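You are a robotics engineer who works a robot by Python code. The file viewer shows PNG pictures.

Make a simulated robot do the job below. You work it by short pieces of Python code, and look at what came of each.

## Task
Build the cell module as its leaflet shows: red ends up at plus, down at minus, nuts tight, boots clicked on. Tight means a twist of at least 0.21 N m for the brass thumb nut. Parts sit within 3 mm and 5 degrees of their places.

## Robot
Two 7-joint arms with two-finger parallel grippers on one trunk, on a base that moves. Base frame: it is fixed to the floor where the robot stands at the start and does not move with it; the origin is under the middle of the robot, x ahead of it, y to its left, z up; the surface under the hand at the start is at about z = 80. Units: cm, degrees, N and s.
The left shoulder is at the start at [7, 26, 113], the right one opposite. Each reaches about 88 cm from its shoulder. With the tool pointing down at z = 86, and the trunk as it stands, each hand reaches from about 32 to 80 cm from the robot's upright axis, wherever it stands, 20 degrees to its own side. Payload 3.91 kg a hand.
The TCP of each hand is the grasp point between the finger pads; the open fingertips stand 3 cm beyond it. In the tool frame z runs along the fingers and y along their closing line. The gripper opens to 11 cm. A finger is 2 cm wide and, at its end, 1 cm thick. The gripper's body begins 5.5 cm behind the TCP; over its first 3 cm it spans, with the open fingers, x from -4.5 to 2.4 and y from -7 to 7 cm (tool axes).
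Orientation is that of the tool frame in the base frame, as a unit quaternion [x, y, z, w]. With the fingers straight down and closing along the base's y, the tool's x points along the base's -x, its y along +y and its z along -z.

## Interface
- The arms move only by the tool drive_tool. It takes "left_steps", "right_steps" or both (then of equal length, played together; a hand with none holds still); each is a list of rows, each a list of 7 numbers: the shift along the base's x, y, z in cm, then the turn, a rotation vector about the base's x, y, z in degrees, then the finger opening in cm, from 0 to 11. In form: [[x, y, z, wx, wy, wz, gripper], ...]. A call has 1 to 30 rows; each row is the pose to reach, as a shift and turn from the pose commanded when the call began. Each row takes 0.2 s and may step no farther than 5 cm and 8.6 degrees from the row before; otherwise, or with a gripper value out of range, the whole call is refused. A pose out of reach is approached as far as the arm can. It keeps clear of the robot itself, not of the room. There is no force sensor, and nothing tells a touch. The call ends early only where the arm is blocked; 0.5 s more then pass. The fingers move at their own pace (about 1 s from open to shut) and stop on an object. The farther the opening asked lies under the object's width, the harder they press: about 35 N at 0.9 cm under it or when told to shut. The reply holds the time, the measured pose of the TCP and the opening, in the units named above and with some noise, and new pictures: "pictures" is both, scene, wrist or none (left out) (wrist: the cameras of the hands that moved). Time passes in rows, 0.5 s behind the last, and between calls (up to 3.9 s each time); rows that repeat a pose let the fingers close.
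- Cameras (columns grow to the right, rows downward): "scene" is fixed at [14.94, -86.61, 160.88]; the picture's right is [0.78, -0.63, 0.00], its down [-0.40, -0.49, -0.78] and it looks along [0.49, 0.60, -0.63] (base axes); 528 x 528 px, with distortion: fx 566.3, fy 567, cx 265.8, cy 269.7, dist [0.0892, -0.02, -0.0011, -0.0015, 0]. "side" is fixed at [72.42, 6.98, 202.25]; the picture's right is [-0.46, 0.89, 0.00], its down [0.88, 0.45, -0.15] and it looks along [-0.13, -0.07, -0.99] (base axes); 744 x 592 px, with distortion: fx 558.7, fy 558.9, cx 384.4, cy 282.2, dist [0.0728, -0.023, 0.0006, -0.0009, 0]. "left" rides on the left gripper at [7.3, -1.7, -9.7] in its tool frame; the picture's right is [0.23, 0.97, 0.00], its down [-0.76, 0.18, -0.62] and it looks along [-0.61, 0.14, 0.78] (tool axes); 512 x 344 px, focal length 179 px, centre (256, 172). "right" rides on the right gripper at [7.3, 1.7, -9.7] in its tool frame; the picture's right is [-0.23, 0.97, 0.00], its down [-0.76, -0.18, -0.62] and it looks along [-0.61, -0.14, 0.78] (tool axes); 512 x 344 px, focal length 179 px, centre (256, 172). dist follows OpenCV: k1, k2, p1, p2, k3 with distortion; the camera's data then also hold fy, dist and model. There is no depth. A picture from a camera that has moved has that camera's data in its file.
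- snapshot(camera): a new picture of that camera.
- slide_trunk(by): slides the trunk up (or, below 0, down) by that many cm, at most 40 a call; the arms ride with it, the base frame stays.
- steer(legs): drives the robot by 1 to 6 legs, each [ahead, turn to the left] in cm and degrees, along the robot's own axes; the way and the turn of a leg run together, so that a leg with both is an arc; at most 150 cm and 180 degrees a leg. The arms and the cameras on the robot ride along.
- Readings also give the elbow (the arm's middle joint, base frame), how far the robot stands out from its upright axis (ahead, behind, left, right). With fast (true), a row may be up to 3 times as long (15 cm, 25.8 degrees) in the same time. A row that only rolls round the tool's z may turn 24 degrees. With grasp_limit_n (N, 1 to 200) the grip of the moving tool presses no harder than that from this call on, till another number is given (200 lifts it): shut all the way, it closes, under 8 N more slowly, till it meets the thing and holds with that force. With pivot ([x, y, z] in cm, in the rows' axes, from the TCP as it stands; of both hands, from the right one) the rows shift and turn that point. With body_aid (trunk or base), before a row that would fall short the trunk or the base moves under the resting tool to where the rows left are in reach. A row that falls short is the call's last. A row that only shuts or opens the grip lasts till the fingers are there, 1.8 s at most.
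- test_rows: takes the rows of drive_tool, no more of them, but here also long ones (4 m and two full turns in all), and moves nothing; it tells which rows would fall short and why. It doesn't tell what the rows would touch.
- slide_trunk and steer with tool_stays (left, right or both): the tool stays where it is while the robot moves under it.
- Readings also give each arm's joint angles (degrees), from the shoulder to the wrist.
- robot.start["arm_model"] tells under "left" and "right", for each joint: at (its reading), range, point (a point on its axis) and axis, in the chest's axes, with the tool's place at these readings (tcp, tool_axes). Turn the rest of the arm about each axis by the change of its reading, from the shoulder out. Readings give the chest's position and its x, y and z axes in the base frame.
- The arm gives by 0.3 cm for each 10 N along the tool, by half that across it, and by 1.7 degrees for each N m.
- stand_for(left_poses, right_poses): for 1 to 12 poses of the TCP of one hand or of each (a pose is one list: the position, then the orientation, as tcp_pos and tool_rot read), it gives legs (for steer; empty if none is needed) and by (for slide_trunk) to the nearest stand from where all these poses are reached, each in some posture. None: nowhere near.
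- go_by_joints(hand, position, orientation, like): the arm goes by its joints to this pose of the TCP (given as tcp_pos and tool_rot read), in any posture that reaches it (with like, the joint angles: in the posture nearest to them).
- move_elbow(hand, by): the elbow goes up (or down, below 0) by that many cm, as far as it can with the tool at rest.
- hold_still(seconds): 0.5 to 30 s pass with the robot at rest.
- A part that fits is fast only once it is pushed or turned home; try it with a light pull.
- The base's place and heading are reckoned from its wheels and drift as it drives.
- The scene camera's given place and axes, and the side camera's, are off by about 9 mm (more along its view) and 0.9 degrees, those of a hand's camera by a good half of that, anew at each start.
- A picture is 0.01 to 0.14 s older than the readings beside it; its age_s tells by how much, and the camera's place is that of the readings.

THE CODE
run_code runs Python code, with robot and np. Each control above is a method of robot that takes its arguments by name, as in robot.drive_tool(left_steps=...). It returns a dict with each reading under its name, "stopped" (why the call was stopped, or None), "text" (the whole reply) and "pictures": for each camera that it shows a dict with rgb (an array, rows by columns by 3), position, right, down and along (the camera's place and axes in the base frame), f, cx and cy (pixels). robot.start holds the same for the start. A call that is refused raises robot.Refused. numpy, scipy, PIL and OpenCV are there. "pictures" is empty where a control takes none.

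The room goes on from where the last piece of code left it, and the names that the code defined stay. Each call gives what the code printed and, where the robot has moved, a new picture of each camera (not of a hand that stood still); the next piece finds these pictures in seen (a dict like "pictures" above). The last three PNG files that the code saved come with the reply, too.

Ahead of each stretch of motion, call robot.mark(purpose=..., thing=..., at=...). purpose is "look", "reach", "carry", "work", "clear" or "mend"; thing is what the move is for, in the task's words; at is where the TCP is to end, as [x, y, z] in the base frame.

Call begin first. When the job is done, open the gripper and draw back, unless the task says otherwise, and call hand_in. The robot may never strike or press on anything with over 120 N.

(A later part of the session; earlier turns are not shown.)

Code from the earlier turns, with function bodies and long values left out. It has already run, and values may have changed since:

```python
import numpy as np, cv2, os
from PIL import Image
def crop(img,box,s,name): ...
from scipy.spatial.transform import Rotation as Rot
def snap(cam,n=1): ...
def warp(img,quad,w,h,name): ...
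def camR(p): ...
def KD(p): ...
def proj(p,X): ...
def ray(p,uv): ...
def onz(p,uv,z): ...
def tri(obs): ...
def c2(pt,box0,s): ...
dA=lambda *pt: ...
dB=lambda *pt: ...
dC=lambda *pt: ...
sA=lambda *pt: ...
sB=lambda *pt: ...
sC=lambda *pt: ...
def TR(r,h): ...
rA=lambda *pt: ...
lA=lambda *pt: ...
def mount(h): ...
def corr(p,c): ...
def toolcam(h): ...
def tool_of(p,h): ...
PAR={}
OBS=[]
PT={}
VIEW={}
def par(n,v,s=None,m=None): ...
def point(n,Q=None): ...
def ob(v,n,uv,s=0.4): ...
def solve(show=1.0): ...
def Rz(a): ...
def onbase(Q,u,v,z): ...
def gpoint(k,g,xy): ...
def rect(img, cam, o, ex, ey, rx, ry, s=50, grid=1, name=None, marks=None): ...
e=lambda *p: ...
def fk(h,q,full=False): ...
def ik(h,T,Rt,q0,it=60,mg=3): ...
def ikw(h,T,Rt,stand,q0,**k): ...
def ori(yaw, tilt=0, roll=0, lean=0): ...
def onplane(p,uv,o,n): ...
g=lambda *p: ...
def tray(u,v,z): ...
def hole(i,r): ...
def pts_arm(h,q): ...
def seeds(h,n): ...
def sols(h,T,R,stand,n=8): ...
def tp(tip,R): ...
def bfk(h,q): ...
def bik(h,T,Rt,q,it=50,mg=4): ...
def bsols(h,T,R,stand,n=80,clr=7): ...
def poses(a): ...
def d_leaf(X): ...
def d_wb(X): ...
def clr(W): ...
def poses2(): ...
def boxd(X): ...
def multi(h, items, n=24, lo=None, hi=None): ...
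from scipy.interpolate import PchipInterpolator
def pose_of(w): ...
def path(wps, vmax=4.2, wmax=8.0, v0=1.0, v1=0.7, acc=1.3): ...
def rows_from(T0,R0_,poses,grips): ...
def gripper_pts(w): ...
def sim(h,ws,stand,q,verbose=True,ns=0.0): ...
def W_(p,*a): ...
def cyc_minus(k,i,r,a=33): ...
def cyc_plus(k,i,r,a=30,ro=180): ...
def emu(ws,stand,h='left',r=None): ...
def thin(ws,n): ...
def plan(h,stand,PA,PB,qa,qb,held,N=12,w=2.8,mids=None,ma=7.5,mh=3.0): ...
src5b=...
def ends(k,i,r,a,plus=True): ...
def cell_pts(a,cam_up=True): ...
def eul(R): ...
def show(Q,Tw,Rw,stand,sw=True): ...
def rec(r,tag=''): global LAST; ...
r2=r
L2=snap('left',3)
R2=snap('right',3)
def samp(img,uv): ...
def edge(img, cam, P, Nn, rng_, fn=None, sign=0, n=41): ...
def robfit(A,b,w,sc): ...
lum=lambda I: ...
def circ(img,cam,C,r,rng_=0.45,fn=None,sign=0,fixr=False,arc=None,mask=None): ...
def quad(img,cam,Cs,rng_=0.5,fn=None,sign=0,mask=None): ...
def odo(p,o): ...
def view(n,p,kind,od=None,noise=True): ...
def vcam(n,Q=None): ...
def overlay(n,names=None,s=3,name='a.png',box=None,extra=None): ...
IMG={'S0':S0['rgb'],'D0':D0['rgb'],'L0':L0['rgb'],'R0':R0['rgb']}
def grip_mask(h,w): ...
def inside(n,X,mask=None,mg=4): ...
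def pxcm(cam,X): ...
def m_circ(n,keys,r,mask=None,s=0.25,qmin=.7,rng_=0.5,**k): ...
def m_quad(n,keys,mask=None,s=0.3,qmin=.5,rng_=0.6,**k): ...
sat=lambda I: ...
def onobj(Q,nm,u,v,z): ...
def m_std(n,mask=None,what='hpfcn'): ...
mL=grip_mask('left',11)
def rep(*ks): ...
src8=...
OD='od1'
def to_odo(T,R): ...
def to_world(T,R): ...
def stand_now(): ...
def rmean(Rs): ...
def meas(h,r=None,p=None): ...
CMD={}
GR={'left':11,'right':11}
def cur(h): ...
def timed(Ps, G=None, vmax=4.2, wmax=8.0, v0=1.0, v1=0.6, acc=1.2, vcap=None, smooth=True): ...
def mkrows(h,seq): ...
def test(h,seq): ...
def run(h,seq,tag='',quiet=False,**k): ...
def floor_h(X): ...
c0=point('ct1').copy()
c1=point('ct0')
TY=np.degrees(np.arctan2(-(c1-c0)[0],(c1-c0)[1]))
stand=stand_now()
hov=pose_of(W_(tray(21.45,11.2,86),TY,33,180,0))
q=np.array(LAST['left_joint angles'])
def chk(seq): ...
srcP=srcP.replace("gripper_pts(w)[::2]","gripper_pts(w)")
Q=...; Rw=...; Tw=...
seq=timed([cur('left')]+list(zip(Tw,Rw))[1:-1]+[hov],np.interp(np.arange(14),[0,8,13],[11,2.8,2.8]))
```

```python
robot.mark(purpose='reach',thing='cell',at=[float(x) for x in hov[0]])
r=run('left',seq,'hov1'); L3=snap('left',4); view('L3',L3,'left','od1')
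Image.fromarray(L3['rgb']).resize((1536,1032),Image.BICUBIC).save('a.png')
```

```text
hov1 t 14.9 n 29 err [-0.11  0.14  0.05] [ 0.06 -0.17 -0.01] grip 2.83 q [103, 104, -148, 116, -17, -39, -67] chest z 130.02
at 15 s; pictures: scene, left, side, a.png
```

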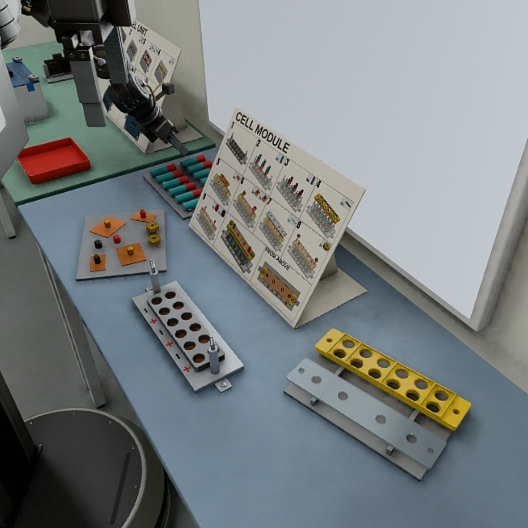

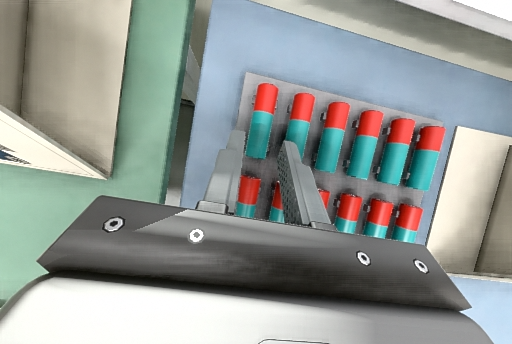

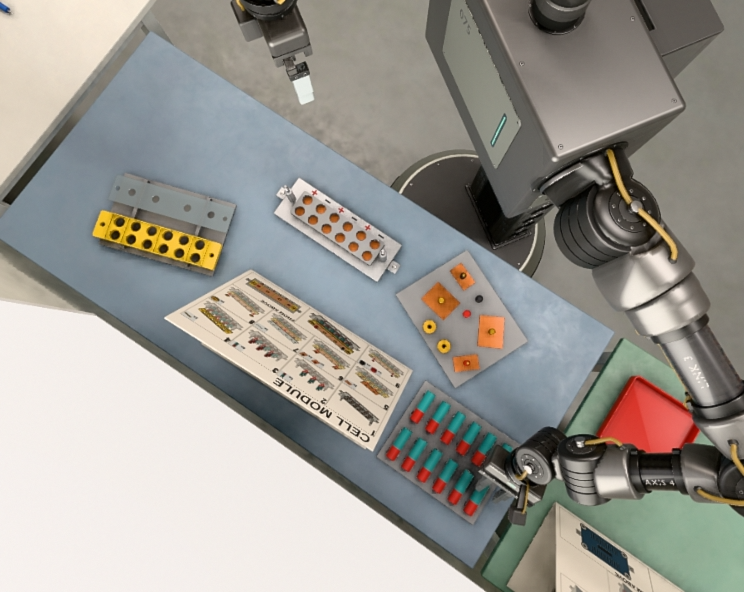

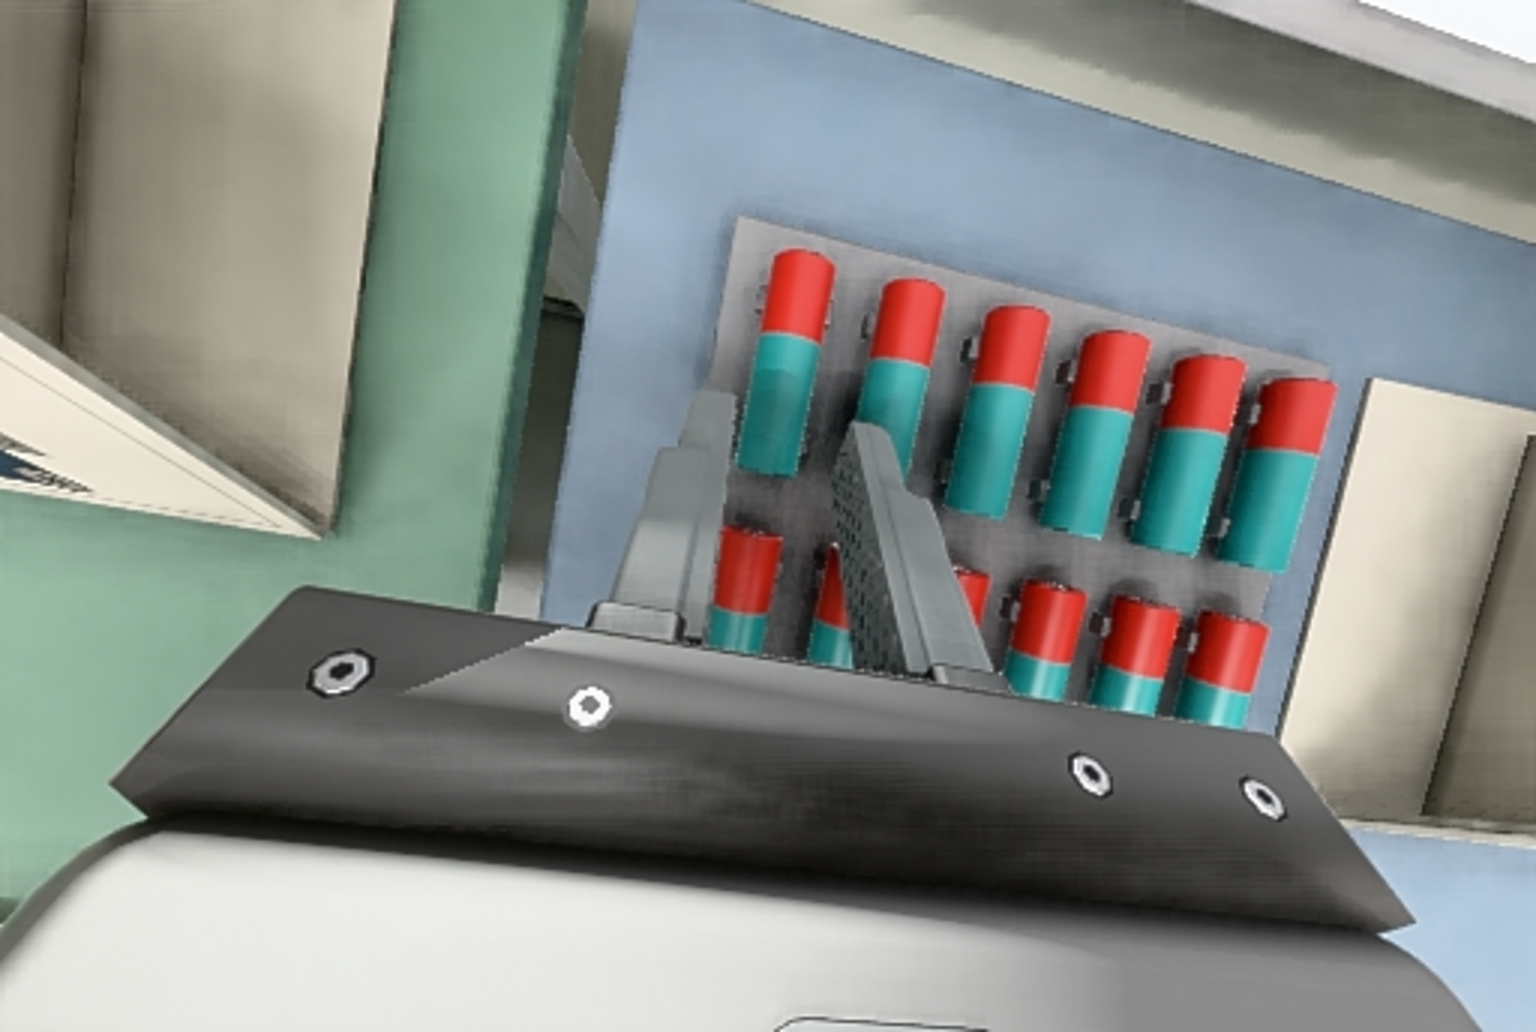

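```python
src9='''
chroma=lambda I:I.max(-1)-I.min(-1)
def m_cyl(img,cam,P,ax,sts,r=1.05,mask=None,rng_=0.5,fn=chroma):
    # lateral offset of a cylinder's axis at stations sts (along ax from P)
    C=P+np.array(sts)[:,None]*ax; n=np.cross(ax,P-cam['position']); n/=np.linalg.norm(n); out=[]
    d=np.linalg.norm(np.cross(ax,P-cam['position'])); rr=r/np.sqrt(1-(r/d)**2)
    for s in (1,-1):
        off,g=edge(img,cam,C+s*rr*n,np.tile(s*n,(len(C),1)),rng_,fn,-1 if fn is not None else 0); ok=g>0.4*np.percentile(g,75)
        ok&=g>0
        if mask is not None: ok&=mask(proj(cam,C+s*rr*n))>0
        out.append((off,ok))
    return n,out
def m_ring(img,cam,P,ax,r=1.05,rng_=0.7,fn=lambda I:I[...,0]-I[...,1],sign=0,mask=None,wid=40):
    m=cam['position']-P; m-=ax*(m@ax); m/=np.linalg.norm(m); n=np.cross(ax,m); a=np.radians(np.linspace(-wid,wid,11))
    X=P+r*(np.cos(a)[:,None]*m+np.sin(a)[:,None]*n); off,g=edge(img,cam,X,np.tile(ax,(11,1)),rng_,fn,sign); ok=g>0.5*np.max(g)
    ok&=g>0
    if mask is not None: ok&=mask(proj(cam,X))>0
    return np.median(off[ok]) if ok.sum()>=4 else None
def cellpt(Q,k,row): 
    return onobj(Q,'tray',(k-2.5)*Q['tpitch'][0],(row-.5)*Q['tpitch'][1],Q['zc'][0])
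def m_cells(n,mask=None,cells=None,s=0.2):
    cam=vcam(n); ax=Rz(PAR['tray'][2])@[1,0,0]; o=[]
    for key in cells or ['%s%d'%(r_,k) for r_ in 'AB' for k in range(6)]:
        P=point(key)
        if not inside(n,P+[0,0,1],mask)[0]: continue
        ok=True
        for it in range(2):
            nn,e=m_cyl(IMG[n],cam,P,ax,np.r_[np.linspace(-2.3,-.6,8),np.linspace(.4,.7,2)],mask=mask,rng_=max(.5,2.5/pxcm(cam,P))); da=m_ring(IMG[n],cam,P,ax,mask=mask)
            if da is None or min(e[0][1].sum(),e[1][1].sum())<4: ok=False; break
            a,b=np.median(e[0][0][e[0][1]]),np.median(e[1][0][e[1][1]]); P=P+nn*(a-b)/2+ax*da
        if ok and abs(a+b)<.45: ob(n,key,proj(cam,P)[0],s); o.append((key,round(float(2.1+a+b),2)))
    print(n,o)
'''
exec(src9)
par('tray',[*tray(11.92,5.82+4.53,0)[:2],TY]); par('tpitch',[3.8,9.05]); par('zc',81.55)
for row,r_ in enumerate('AB'):
    for k in range(6): PT['%s%d'%(r_,k)]=lambda Q,k=k,row=row:cellpt(Q,k,row)
par('tdim',[12,-10.35,8.5])
for k,(a,b) in {'ct1':(-1,1),'ct0':(1,1),'ct2':(1,2),'ct3':(-1,2)}.items():
    PAR.pop('xy_'+k,None); PT[k]=lambda Q,a=a,b=b:onobj(Q,'tray',a*Q['tdim'][0],Q['tdim'][b],Q['ztr'][0])
mL28=grip_mask('left',2.83)
m_cells('D0'); m_cells('L0',mL); m_cells('L1',mL); m_cells('L3',mL28); m_cells('L2',mL,['B1','B2','B3']); m_cells('S0',None,['A5','B5'])
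ob('L3','ct2',c2((739,216),(0,0),3),.4); ob('D0','ct2',dB(464,1280),.4); ob('D0','ct3',dB(31,973),.4)
crop(L3['rgb'],(215,115,335,215),10,'a.png')
solve(); rep('c_left','od1','tray','tpitch','zc','ztr','zh','v_L3')
cam=vcam('L3'); b=PAR['tray']; eu=Rz(b[2])@[0,1,0]; ev=Rz(b[2])@[1,0,0]
rect(L3['rgb'],cam,[b[0],b[1],PAR['zc'][0]],-eu,-ev,(-13,13),(-10,4),55,name='b.png');
```

```text
D0 [('A0', 1.96), ('A1', 1.96), ('A2', 1.99), ('A3', 1.98), ('A4', 1.97), ('A5', 1.96), ('B0', 1.97), ('B1', 1.95), ('B2', 1.96), ('B3', 1.97), ('B4', 1.97), ('B5', 1.95)]
L0 [('A0', 1.95), ('A1', 1.99), ('A2', 1.99), ('A3', 1.96), ('A4', 1.97), ('A5', 1.9), ('B0', 1.85), ('B1', 1.92), ('B2', 1.89), ('B3', 1.91), ('B4', 1.9), ('B5', 1.85)]
L1 [('A0', 1.93), ('A1', 1.97), ('A2', 1.99), ('A3', 1.94), ('A4', 1.93), ('A5', 1.87), ('B0', 1.94), ('B1', 1.91), ('B2', 1.95), ('B3', 1.93), ('B4', 1.95), ('B5', 1.88)]
L3 [('B0', 1.97), ('B1', 2.0), ('B2', 2.04), ('B3', 2.05), ('B4', 2.05), ('B5', 2.04)]
L2 [('B1', 1.95), ('B2', 1.93), ('B3', 1.94)]
S0 []
cost 75.1 n 792
D0 rms 0.18 []
S0 rms 0.23 [('lf_tl', [1.4, -0.0])]
R0 rms 0.24 []
L0 rms 0.13 []
Rt rms 0.22 []
Lt rms 0.31 []
R2 rms 0.12 []
L2 rms 0.16 []
L1 rms 0.20 [('ct1', [-0.3, -1.0])]
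R1 rms 0.12 []
L3 rms 0.10 []
c_left [-0.23 -0.1   0.7   0.14  0.64  0.28] [0.04 0.06 0.11 0.08 0.08 0.07]
od1 [ 0.29 -0.23 -0.79] [0.07 0.08 0.06]
tray [82.92 26.87 -6.19] [0.08 0.06 0.09]
tpitch [3.81 9.01] [0.01 0.02]
zc [81.65] [0.13]
ztr [80.45] [0.14]
zh [82.33] [0.14]
v_L3 [ 0.01 -0.01  0.03  0.    0.01 -0.01] [0.04 0.04 0.03 0.06 0.06 0.05]
at 15 s; pictures: a.png, b.png
```

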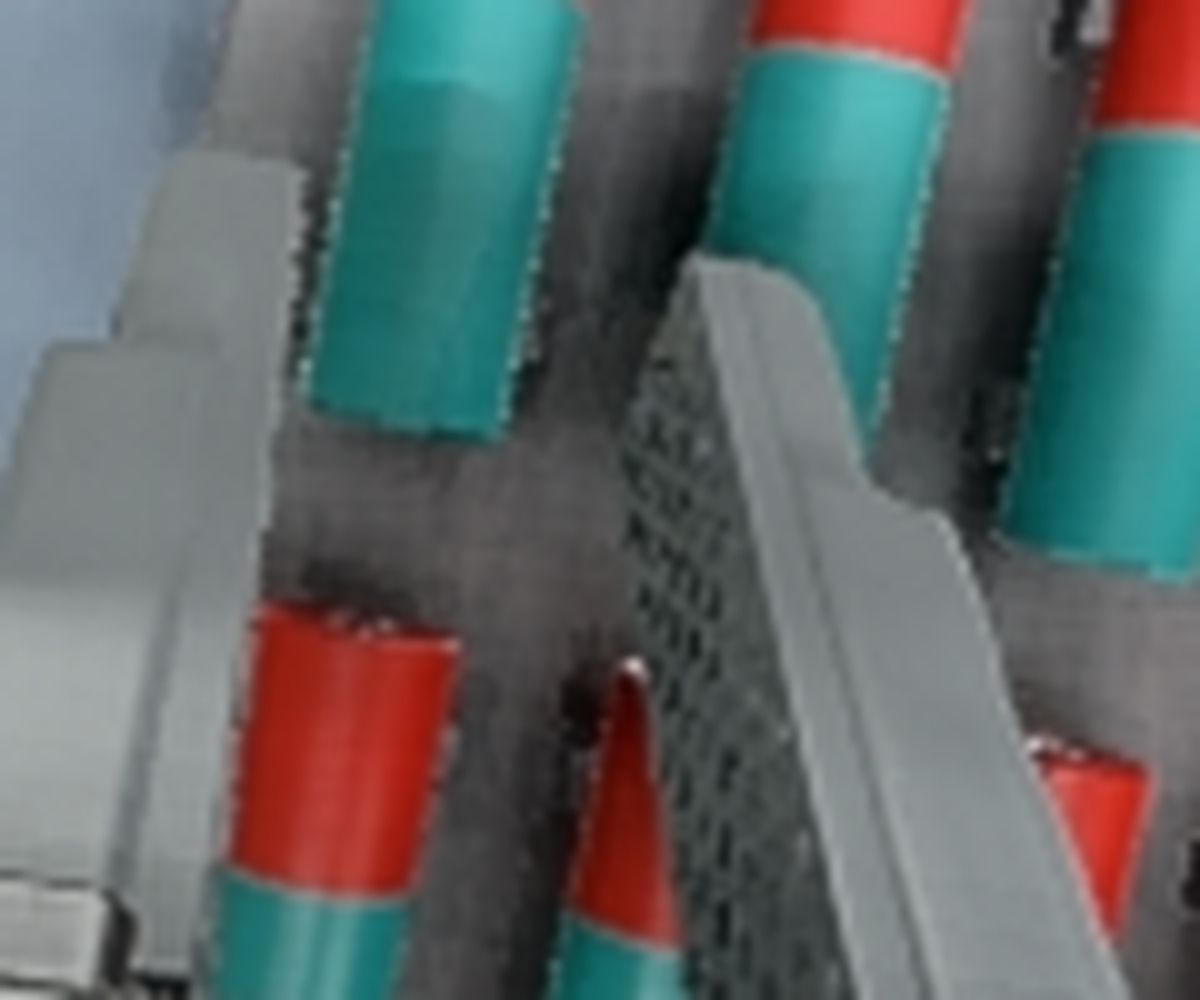

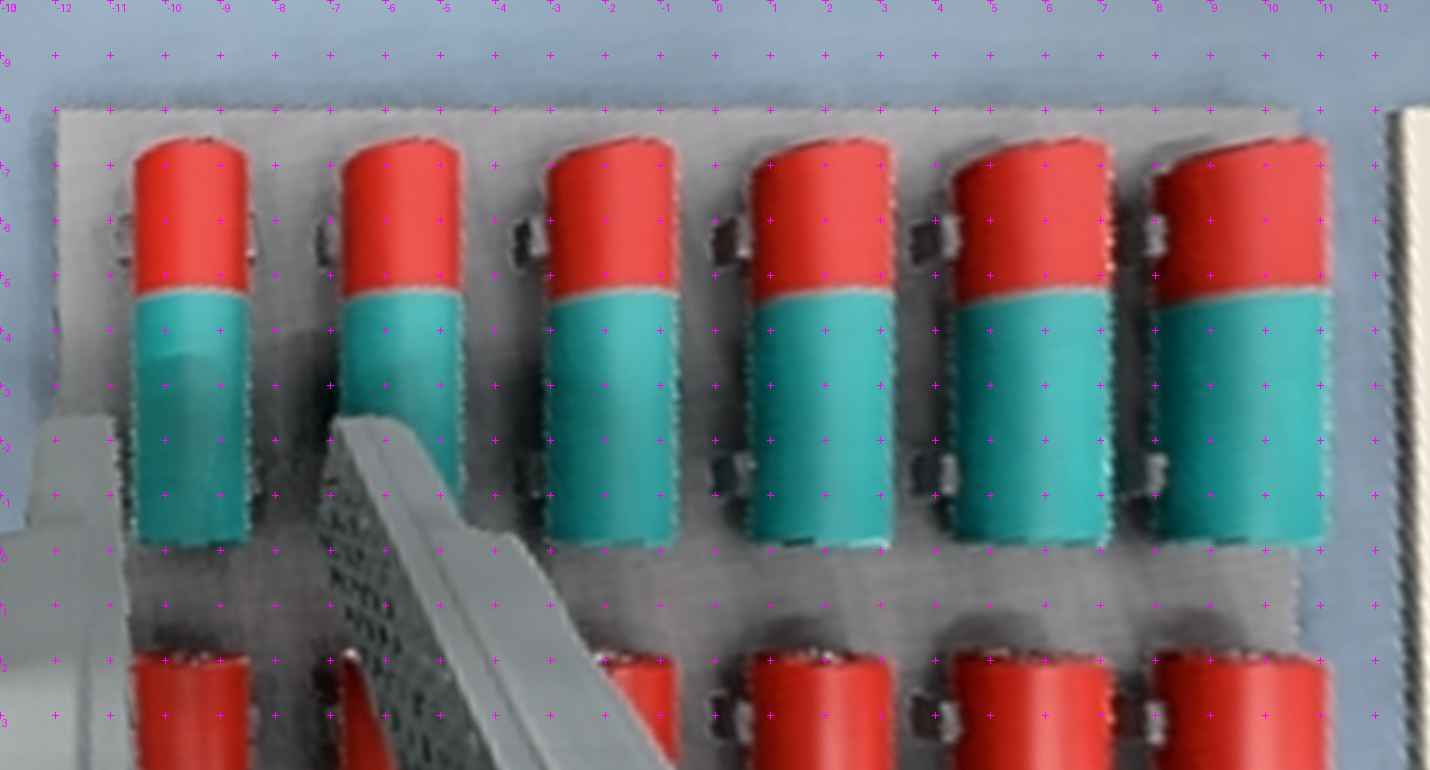

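```python
D3=snap('side',3); S3=snap('scene',3); view('D3',D3,'side'); view('S3',S3,'scene')
T,R=to_world(*meas('left',LAST,L3))
rect(D3['rgb'],vcam('D3'),T+R@[7,0,-10],R[:,1],R[:,0],(-12,12),(-14,10),40,name='a.png')
rect(S3['rgb'],vcam('S3'),T+R@[0,-2,0],-R[:,0],R[:,2],(-16,12),(-30,6),30,grid=2,name='b.png')
print((vcam('S3')['position']-T)@R,(vcam('D3')['position']-T)@R)
crop(D3['rgb'],(460,410,600,540),7,'c.png')
```

```text
[ -6.1  128.95 -89.09] [ 55.7   30.33 -99.95]
at 15 s; pictures: a.png, b.png, c.png
```

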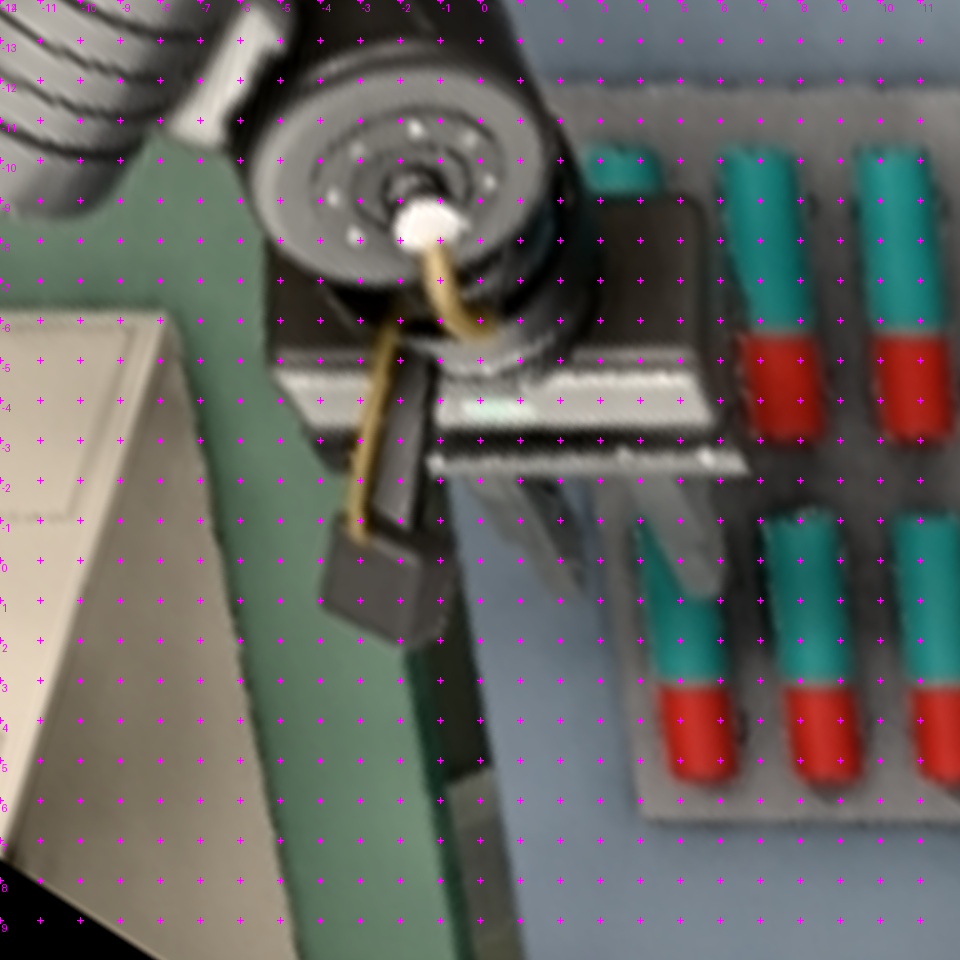

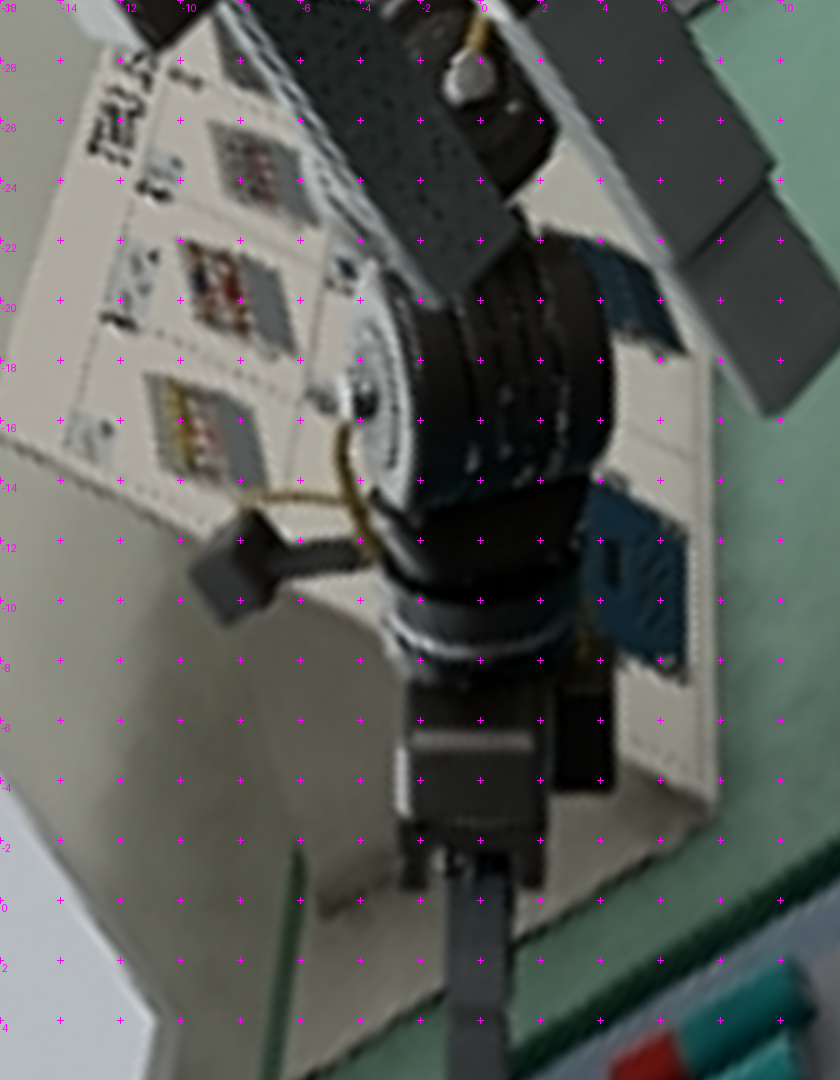

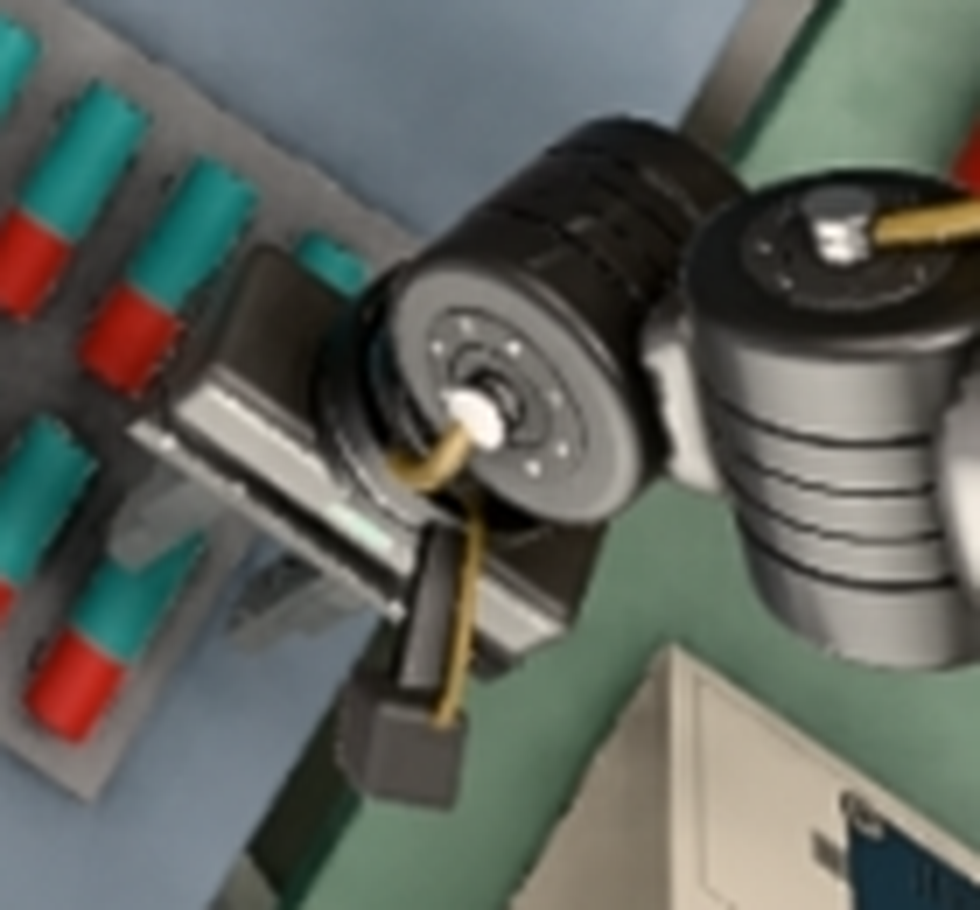

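```python
def gripper_pts(w):
    g=w/2; p=[]
    for x in (-1,1):
        for s in (-1,1): p+=[(x,s*(g+1),3),(x,s*(g+1.5),0),(x,s*(g+1.5),-4)]
    for z in (-5.5,-8,-11):
        for x in (-2.4,0,2.4):
            for y in (-5.6,-2,2,5.6): p.append((x,y,z))
    for y in (-2,2): p+=[(-4.5,y,-6),(-4.5,y,-10)]
    for y in (-3.7,-0.5): p+=[(9.8,y,-11),(8.3,y,-9),(7.8,y,-13)]
    return np.array(p,float)
for nm,(a,b) in {'tpp3':(1,1),'tmp3':(-1,1),'tpm3':(1,-1)}.items():
    PT[nm]=lambda Q,a=a,b=b:np.array([a*Q['tip'][0],b*(2.82/2+Q['tip'][1]),Q['tip'][2]])
for n,uv in {'tpp3':(695,254),'tmp3':(617,430),'tpm3':(305,170)}.items(): ob('Lt',n,c2(uv,(215,115),10),.5)
solve(); rep('c_left','od1','tray','zc','zh','base','tip')
def tpose(h,n,r=None):
    # best guess of the true tool pose (world) at picture n
    p=VIEW[n][0]; t,R=tool_of(p,h); t2,R2=TR(r or LAST,h); t=(t+t2)/2; R=rmean([R,R,R,R2])
    return to_world(t,R)
def pick_pose(key,a,plus,lean=0,h=0.75,c=0.05,dz=0,du=0):
    ty=PAR['tray'][2]; ev=Rz(ty)@[1,0,0]; P=point(key); s=1 if plus else -1
    end=P+ev*(2.6 if plus else -4.4); R=ori(ty,-a if plus else a,0 if plus else 180,lean)
    dn=Rz(ty)@[0,-np.sin(np.radians(lean)),-np.cos(np.radians(lean))]
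    tip=end-s*ev*(c+np.cos(np.radians(a)))+dn*(h-np.sin(np.radians(a))-dz)+Rz(ty)@[0,du,0]
    T=tip-3*R[:,2]
    return (T,R),((end-T)@R,(-s*ev)@R)
def place_pose(key,inh,a,z):
    # inh: (top centre, direction to the lower end) in the tool frame; z: height of the cell's lower end
    top,d=inh; R=ori(PAR['base'][2],a-90,180); v=R@d; w=np.cross(v,[0,0,-1]); R=Rot.from_rotvec(w/max(np.linalg.norm(w),1e-9)*np.arcsin(np.linalg.norm(w))).as_matrix()@R
    B=point(key).copy(); B[2]=z; return B-R@(top+7*d),R
def up(P,dz,dx=0,dy=0): return (P[0]+[dx,dy,dz],P[1])
PK,INH=pick_pose('B5',33,False); print(PK[0],INH)
print('cmd',cur('left')[0],'meas',tpose('left','L3')[0],np.degrees(Rot.from_matrix(tpose('left','L3')[1]@cur('left')[1].T).as_rotvec()))
stand=stand_now(); q=np.array(LAST['left_joint angles'])
AB=place_pose('h5n',INH,33,90.8)
Q,Tw,Rw=plan('left',stand,up(PK,4.5),AB,[75,97,-127,121,-12,-43,-60],[85,30,-120,95,-45,45,20],cell_pts(33),N=14,mids=[[90,85,-125,130,-40,-20,-30],[90,55,-120,125,-50,15,0]],ma=8.5)
for q_,T,R in zip(Q,Tw,Rw): print(np.round(q_),T,np.round(eul(R)))
sq=timed([cur('left'),PK,up(PK,4.5)]+list(zip(Tw,Rw))[1:-1]+[AB,place_pose('h5n',INH,33,81)],np.full(17,2.8)); print(len(sq),test('left',sq)); chk(sq)
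```

```text
cost 81.7 n 798
D0 rms 0.18 []
S0 rms 0.23 [('lf_tl', [1.5, -0.0])]
R0 rms 0.23 []
L0 rms 0.13 []
Rt rms 0.23 []
Lt rms 0.62 [('tmp3', [0.1, 2.1])]
R2 rms 0.12 []
L2 rms 0.17 []
L1 rms 0.20 [('ct1', [-0.3, -1.0])]
R1 rms 0.12 []
L3 rms 0.10 []
c_left [-0.25 -0.08  0.69  0.13  0.62  0.27] [0.03 0.06 0.1  0.08 0.08 0.07]
od1 [ 0.29 -0.24 -0.8 ] [0.07 0.08 0.06]
tray [82.92 26.86 -6.19] [0.07 0.06 0.09]
zc [81.67] [0.12]
zh [82.35] [0.13]
base [ 50.96 -16.39  -6.17] [0.07 0.06 0.09]
tip [0.93 0.07 2.98] [0.02 0.02 0.07]
[83.31 36.41 83.98] (array([-0.63, -0.  ,  2.34]), array([0.84, 0.  , 0.54]))
cmd [83.41 36.34 88.52] meas [83.34 36.48 88.53] [ 0.14 -0.09 -0.08]
cost 76 len 55 turn 123 margins [85, 50, 23, 21, 39, 72, 110] arm-leaf 10.9 wb 18.5 hand-leaf 2.9 hand-wb 10.8 floor 0.8
[  69.   97. -124.  116.   -7.  -38.  -62.] [83.31 36.41 88.48] [ 33. 180.   0.]
[  70.   97. -122.  119.  -11.  -31.  -54.] [80.94 32.96 88.67] [ 28. 179.   9.]
[  71.   97. -121.  121.  -14.  -23.  -47.] [78.51 29.55 89.  ] [ 22. 176.  17.]
[  72.   96. -120.  122.  -17.  -16.  -39.] [76.04 26.16 89.46] [ 15. 173.  23.]
[  73.   93. -119.  123.  -20.   -9.  -32.] [73.54 22.8  90.04] [  7. 170.  29.]
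[  74.   90. -118.  123.  -23.   -3.  -25.] [71.03 19.46 90.73] [ -1. 167.  33.]
[  75.   85. -117.  123.  -26.    4.  -17.] [68.55 16.14 91.54] [-10. 164.  36.]
[  76.   79. -117.  122.  -29.   10.  -10.] [66.11 12.83 92.42] [-19. 161.  38.]
[  77.   72. -116.  121.  -32.   16.   -4.] [63.73  9.5  93.37] [-28. 160.  38.]
[  78.   64. -115.  119.  -34.   22.    2.] [61.44  6.14 94.36] [-37. 160.  36.]
[  80.   55. -114.  116.  -37.   28.    8.] [59.23  2.74 95.37] [-45. 162.  31.]
[  81.   46. -113.  113.  -40.   33.   14.] [57.07 -0.68 96.4 ] [-51. 166.  23.]
[  83.   36. -113.  108.  -42.   38.   20.] [54.91 -4.11 97.45] [-56. 173.  12.]
[  85.   27. -112.  103.  -45.   43.   26.] [52.74 -7.53 98.54] [-57. 180.  -0.]
23 every row is in reach
hand-leaf 2.5 hand-wb 14.3 zmin 81.3 J6-leaf 10.1 J6-wb 23.8
at 15 s; pictures: scene, side
```

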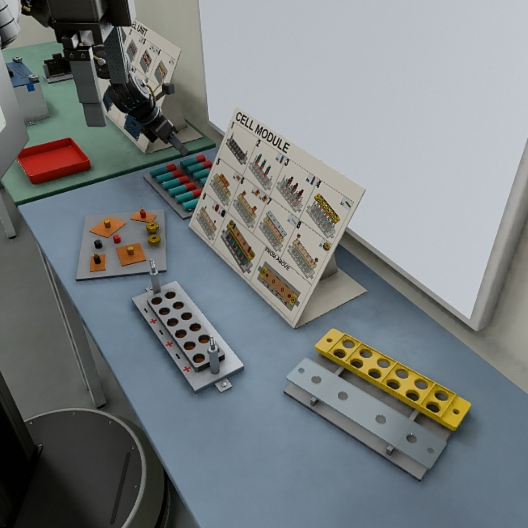

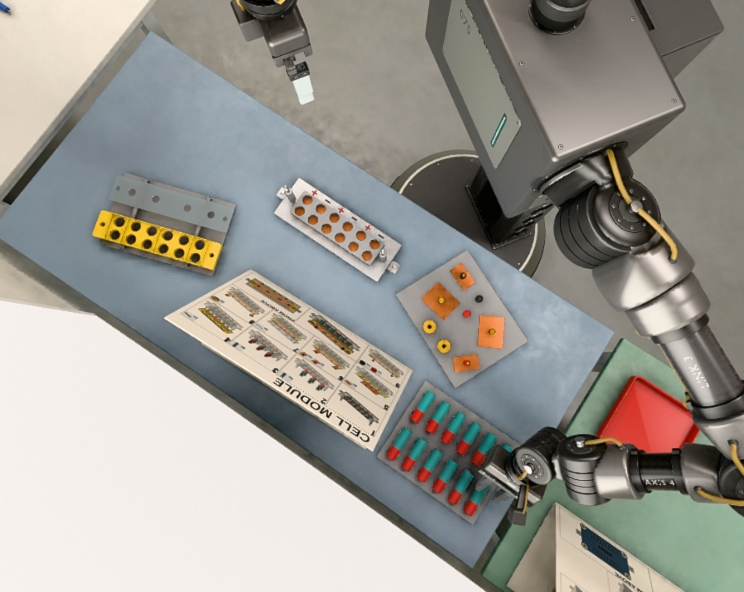

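```python
OBS[:]=[o for o in OBS if o[1]!='tmp3']
def anchor(h,n): CMD[h]=to_odo(*tpose(h,n))
def hold(P,g,n=1): return [(P[0],P[1],g)]*n
anchor('left','L3')
robot.mark(purpose='reach',thing='cell',at=[float(x) for x in PK[0]])
sq=timed([cur('left'),PK],[2.8,2.8],v1=.4)+hold(PK,0)
r=run('left',sq,'pick B5'); L4=snap('left',3); view('L4',L4,'left','od1'); r4=r
crop(L4['rgb'],(180,50,380,230),6,'a.png')
```

```text
pick B5 t 16.4 n 4 err [-0.01  0.1   0.06] [-0.27  0.21  0.29] grip 2.55 q [82, 89, -148, 110, 4, -38, -61] chest z 130.01
at 16 s; pictures: scene, left, side, a.png
```

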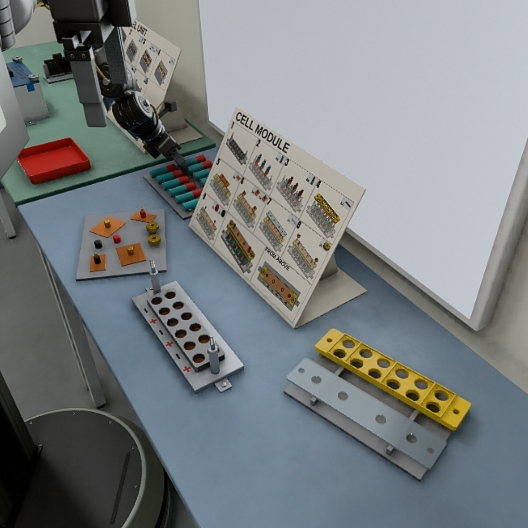

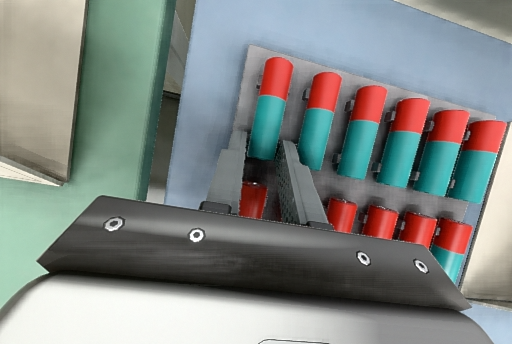

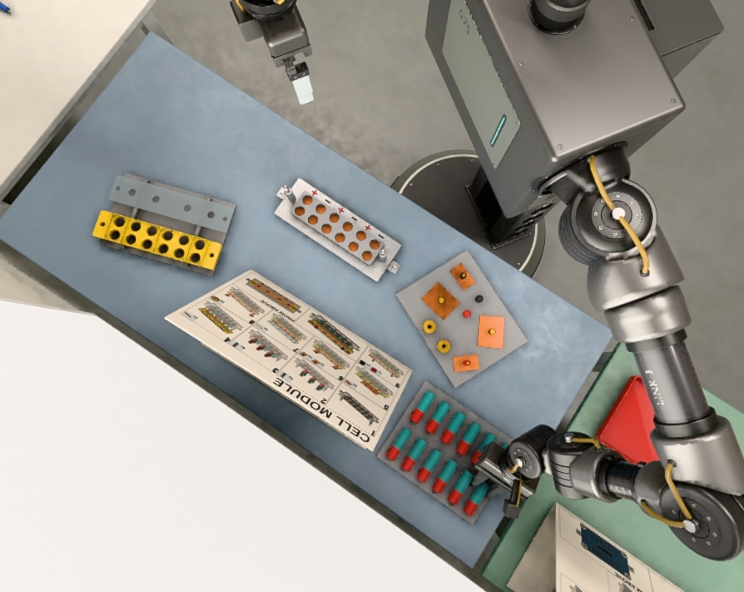

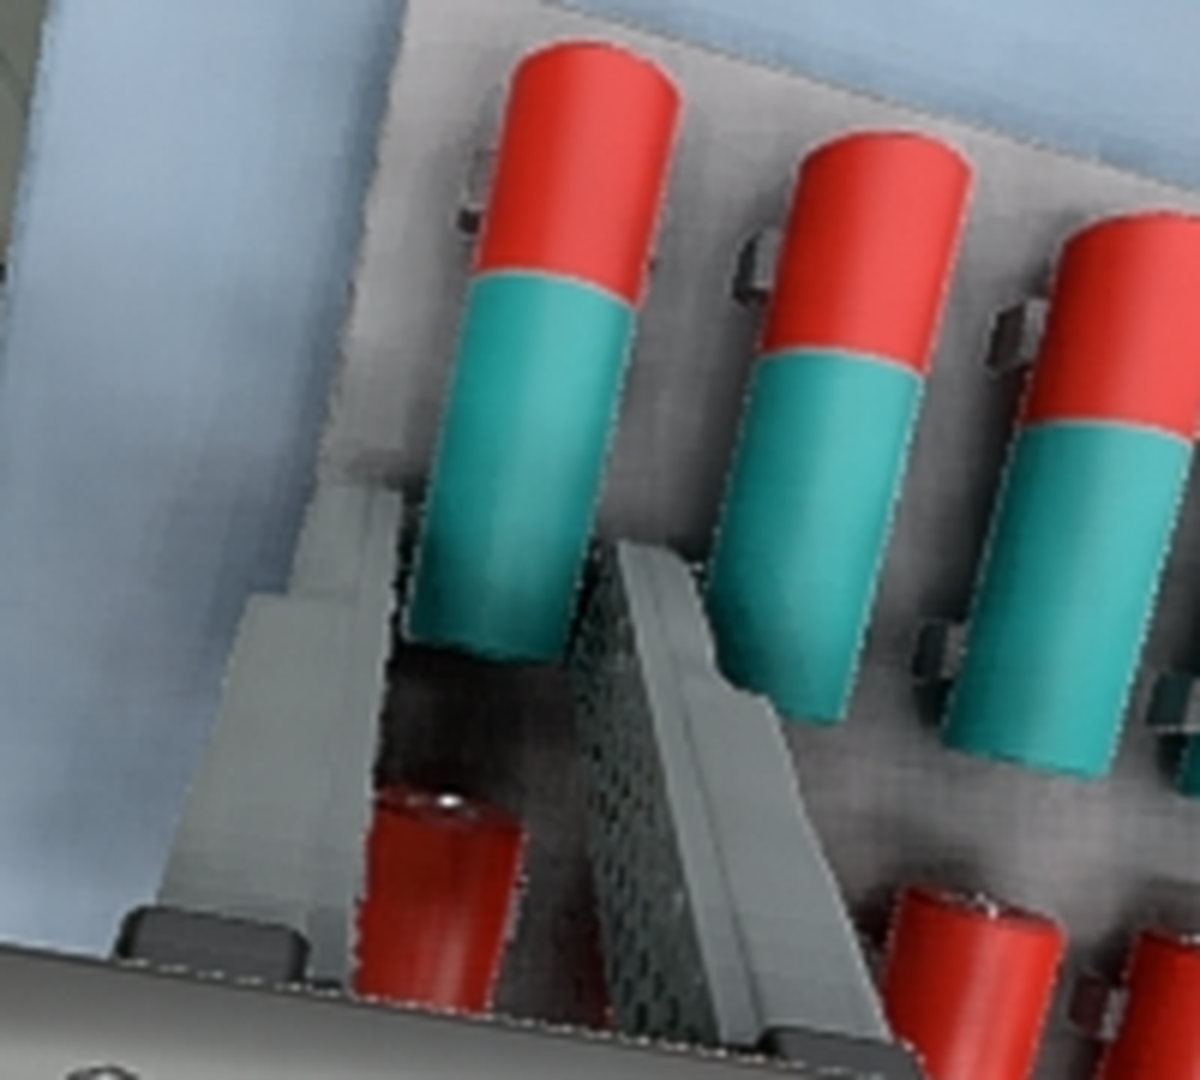

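```python
m_cells('L4',grip_mask('left',2.55),['B0','B1','B2','B3','B4','B5']); ob('L4','ct2',[247.6,44.4],1.0)
solve(); rep('c_left','od1','tray','zc','ztr','v_L4')
T,R=tpose('left','L4'); b=PAR['tray']; Mt=Rz(b[2]); E=point('B5')-Mt@[4.4,0,0]
for p in ([1,0,3],[-1,0,3]): print('tip corner rel. cell end (v,u,z)',(T+R@p-E)@Mt)
crop(L4['rgb'],(295,75,445,205),9,'a.png')
crop(L3['rgb'],(280,90,430,190),9,'b.png')
```

```text
L4 [('B0', 1.76), ('B1', 2.06), ('B2', 2.1), ('B3', 2.01), ('B4', 2.04), ('B5', 2.05)]
cost 106.4 n 816
D0 rms 0.18 []
S0 rms 0.23 [('lf_tl', [1.4, -0.0])]
R0 rms 0.24 []
L0 rms 0.13 []
Rt rms 0.25 []
Lt rms 0.28 []
R2 rms 0.12 []
L2 rms 0.16 []
L1 rms 0.20 [('ct1', [-0.3, -1.0])]
R1 rms 0.12 []
L3 rms 0.08 []
L4 rms 0.82 [('B0', [-2.2, -0.2]), ('ct2', [1.9, 0.5])]
c_left [-0.22 -0.1   0.7   0.13  0.69  0.28] [0.03 0.06 0.1  0.08 0.07 0.07]
od1 [ 0.27 -0.28 -0.78] [0.07 0.07 0.06]
tray [82.88 26.83 -6.23] [0.07 0.05 0.09]
zc [81.72] [0.12]
ztr [80.51] [0.13]
v_L4 [ 0.01 -0.02  0.08 -0.01  0.05  0.05] [0.03 0.03 0.03 0.06 0.05 0.05]
tip corner rel. cell end (v,u,z) [1.73 0.07 0.35]
tip corner rel. cell end (v,u,z) [ 0.05  0.06 -0.73]
at 16 s; pictures: a.png, b.png
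```

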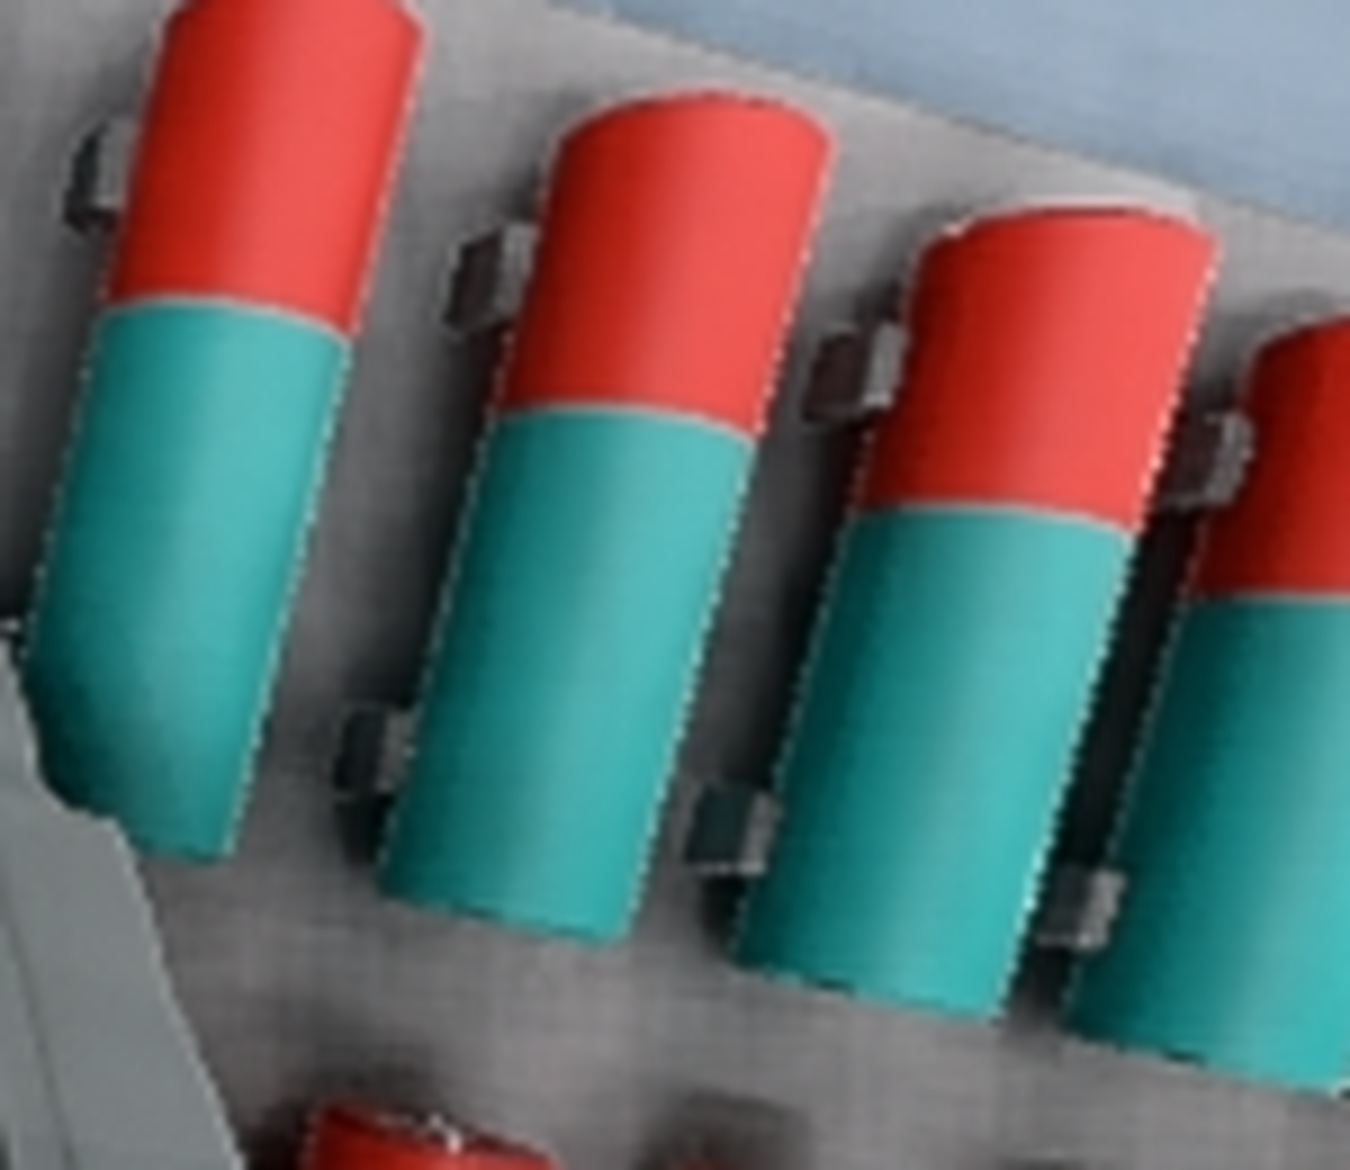

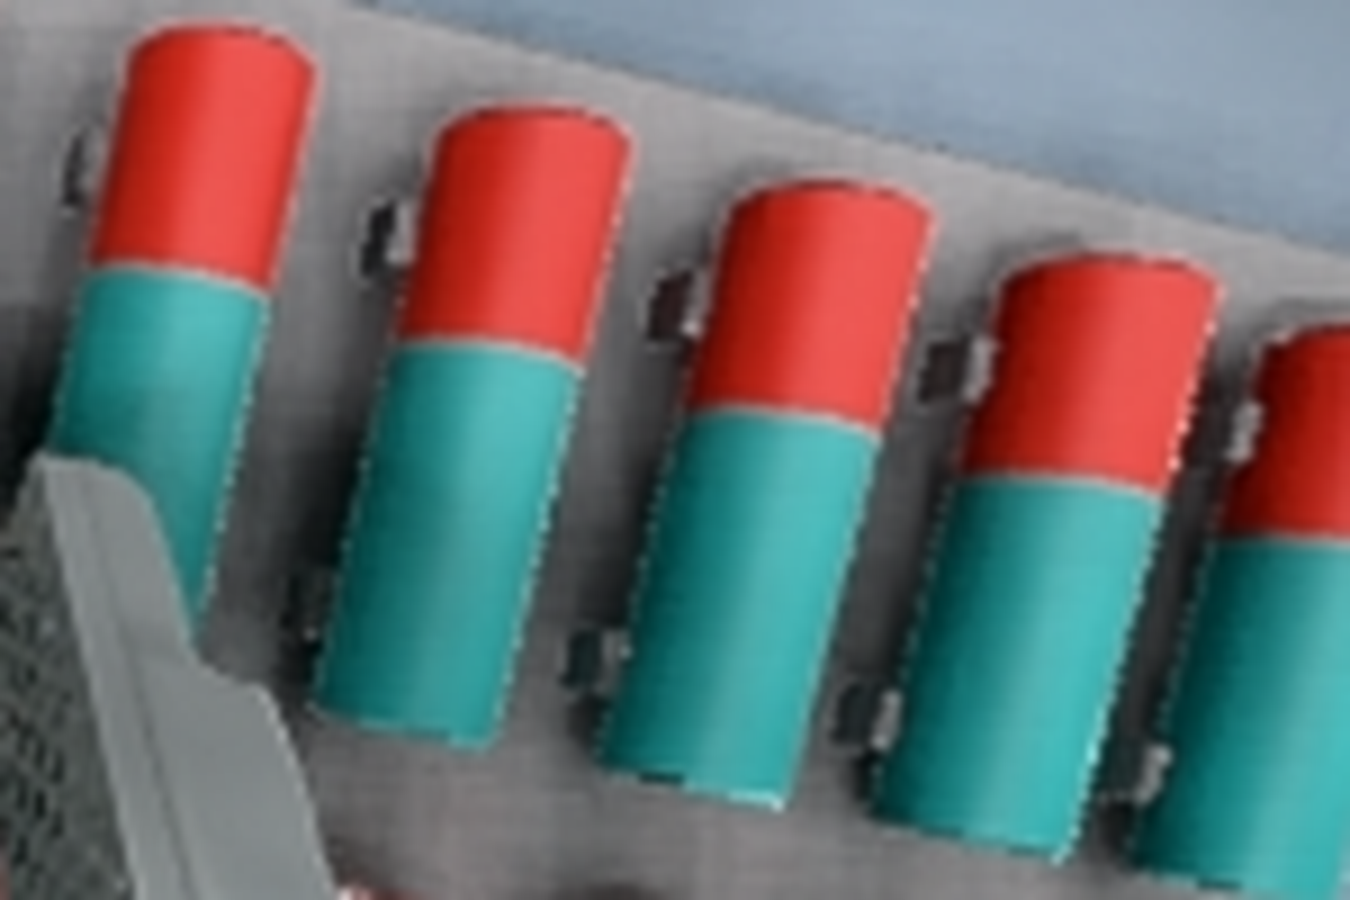

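```python
OBS[:]=[o for o in OBS if not(o[0]=='L4' and o[1] in('B0','ct2'))]; solve(9)
cam=vcam('L4'); b=PAR['tray']; Mt=Rz(b[2]); f=lambda *p:c2(p,(295,75),9)
def tri_rep(d):
    obs=[]
    for k,uv in d.items():
        c=dict(cam); c['position']=cam['position']-(point(k)-Mt@[4.4,0,0]); obs.append((c,f(*uv)))
    X,e=tri(obs); return X@Mt,np.round(e,1).tolist()
print('red far top',tri_rep({'B4':(108,125),'B3':(503,232),'B2':(868,328),'B1':(1210,415)}))
print('red near top',tri_rep({'B4':(95,205),'B3':(492,318),'B2':(858,410),'B1':(1198,498)}))
print('red near bottom',tri_rep({'B4':(66,225),'B3':(447,330),'B2':(805,420)}))
for z in (0,-.2,-.4,-.6):
    print(z,[(onz(cam,f(*uv),PAR['zc'][0]+z)[0]-(point(k)-Mt@[4.4,0,0]))@Mt for k,uv in (('B3',(377,790)),('B2',(730,870)),('B1',(1075,945)),('B2',(742,788)))])
print([(onz(cam,f(*uv),PAR['ztr'][0])[0]-(point(k)-Mt@[4.4,0,0]))@Mt for k,uv in (('B3',(447,330)),('B2',(805,420)),('B2',(688,865)),('B2',(700,790)))])
rep('zc','ztr','tray')
```

```text
cost 81.0 n 812
D0 rms 0.18 []
S0 rms 0.22 []
R0 rms 0.24 []
L0 rms 0.13 []
Rt rms 0.23 []
Lt rms 0.26 []
R2 rms 0.11 []
L2 rms 0.16 []
L1 rms 0.20 []
R1 rms 0.12 []
L3 rms 0.09 []
L4 rms 0.16 []
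red far top (array([ 6.11,  1.21, -0.57]), [[0.2, -0.2], [-0.1, -0.3], [-0.0, -0.1], [-0.2, 0.5]])
red near top (array([ 5.32,  1.21, -0.43]), [[0.1, 0.6], [-0.2, -0.5], [-0.0, -0.1], [0.2, 0.1]])
red near bottom (array([ 5.29,  1.28, -0.93]), [[-0.1, 0.4], [0.1, -0.3], [0.0, -0.0]])
0 [array([0.92, 1.43, 0.  ]), array([0.88, 1.62, 0.  ]), array([0.87, 1.66, 0.  ]), array([1.64, 1.72, 0.  ])]
-0.2 [array([ 0.93,  1.31, -0.2 ]), array([ 0.89,  1.45, -0.2 ]), array([ 0.88,  1.43, -0.2 ]), array([ 1.66,  1.55, -0.2 ])]
-0.4 [array([ 0.94,  1.19, -0.4 ]), array([ 0.9 ,  1.27, -0.4 ]), array([ 0.89,  1.2 , -0.4 ]), array([ 1.68,  1.38, -0.4 ])]
-0.6 [array([ 0.96,  1.07, -0.6 ]), array([ 0.91,  1.1 , -0.6 ]), array([ 0.9 ,  0.97, -0.6 ]), array([ 1.7,  1.2, -0.6])]
[array([ 5.37,  1.12, -1.23]), array([ 5.39,  1.04, -1.23]), array([ 0.91,  1.03, -1.23]), array([ 1.66,  1.11, -1.23])]
zc [81.75] [0.12]
ztr [80.52] [0.13]
tray [82.88 26.87 -6.19] [0.07 0.05 0.09]
at 16 s; pictures: none, as the robot has not moved
```

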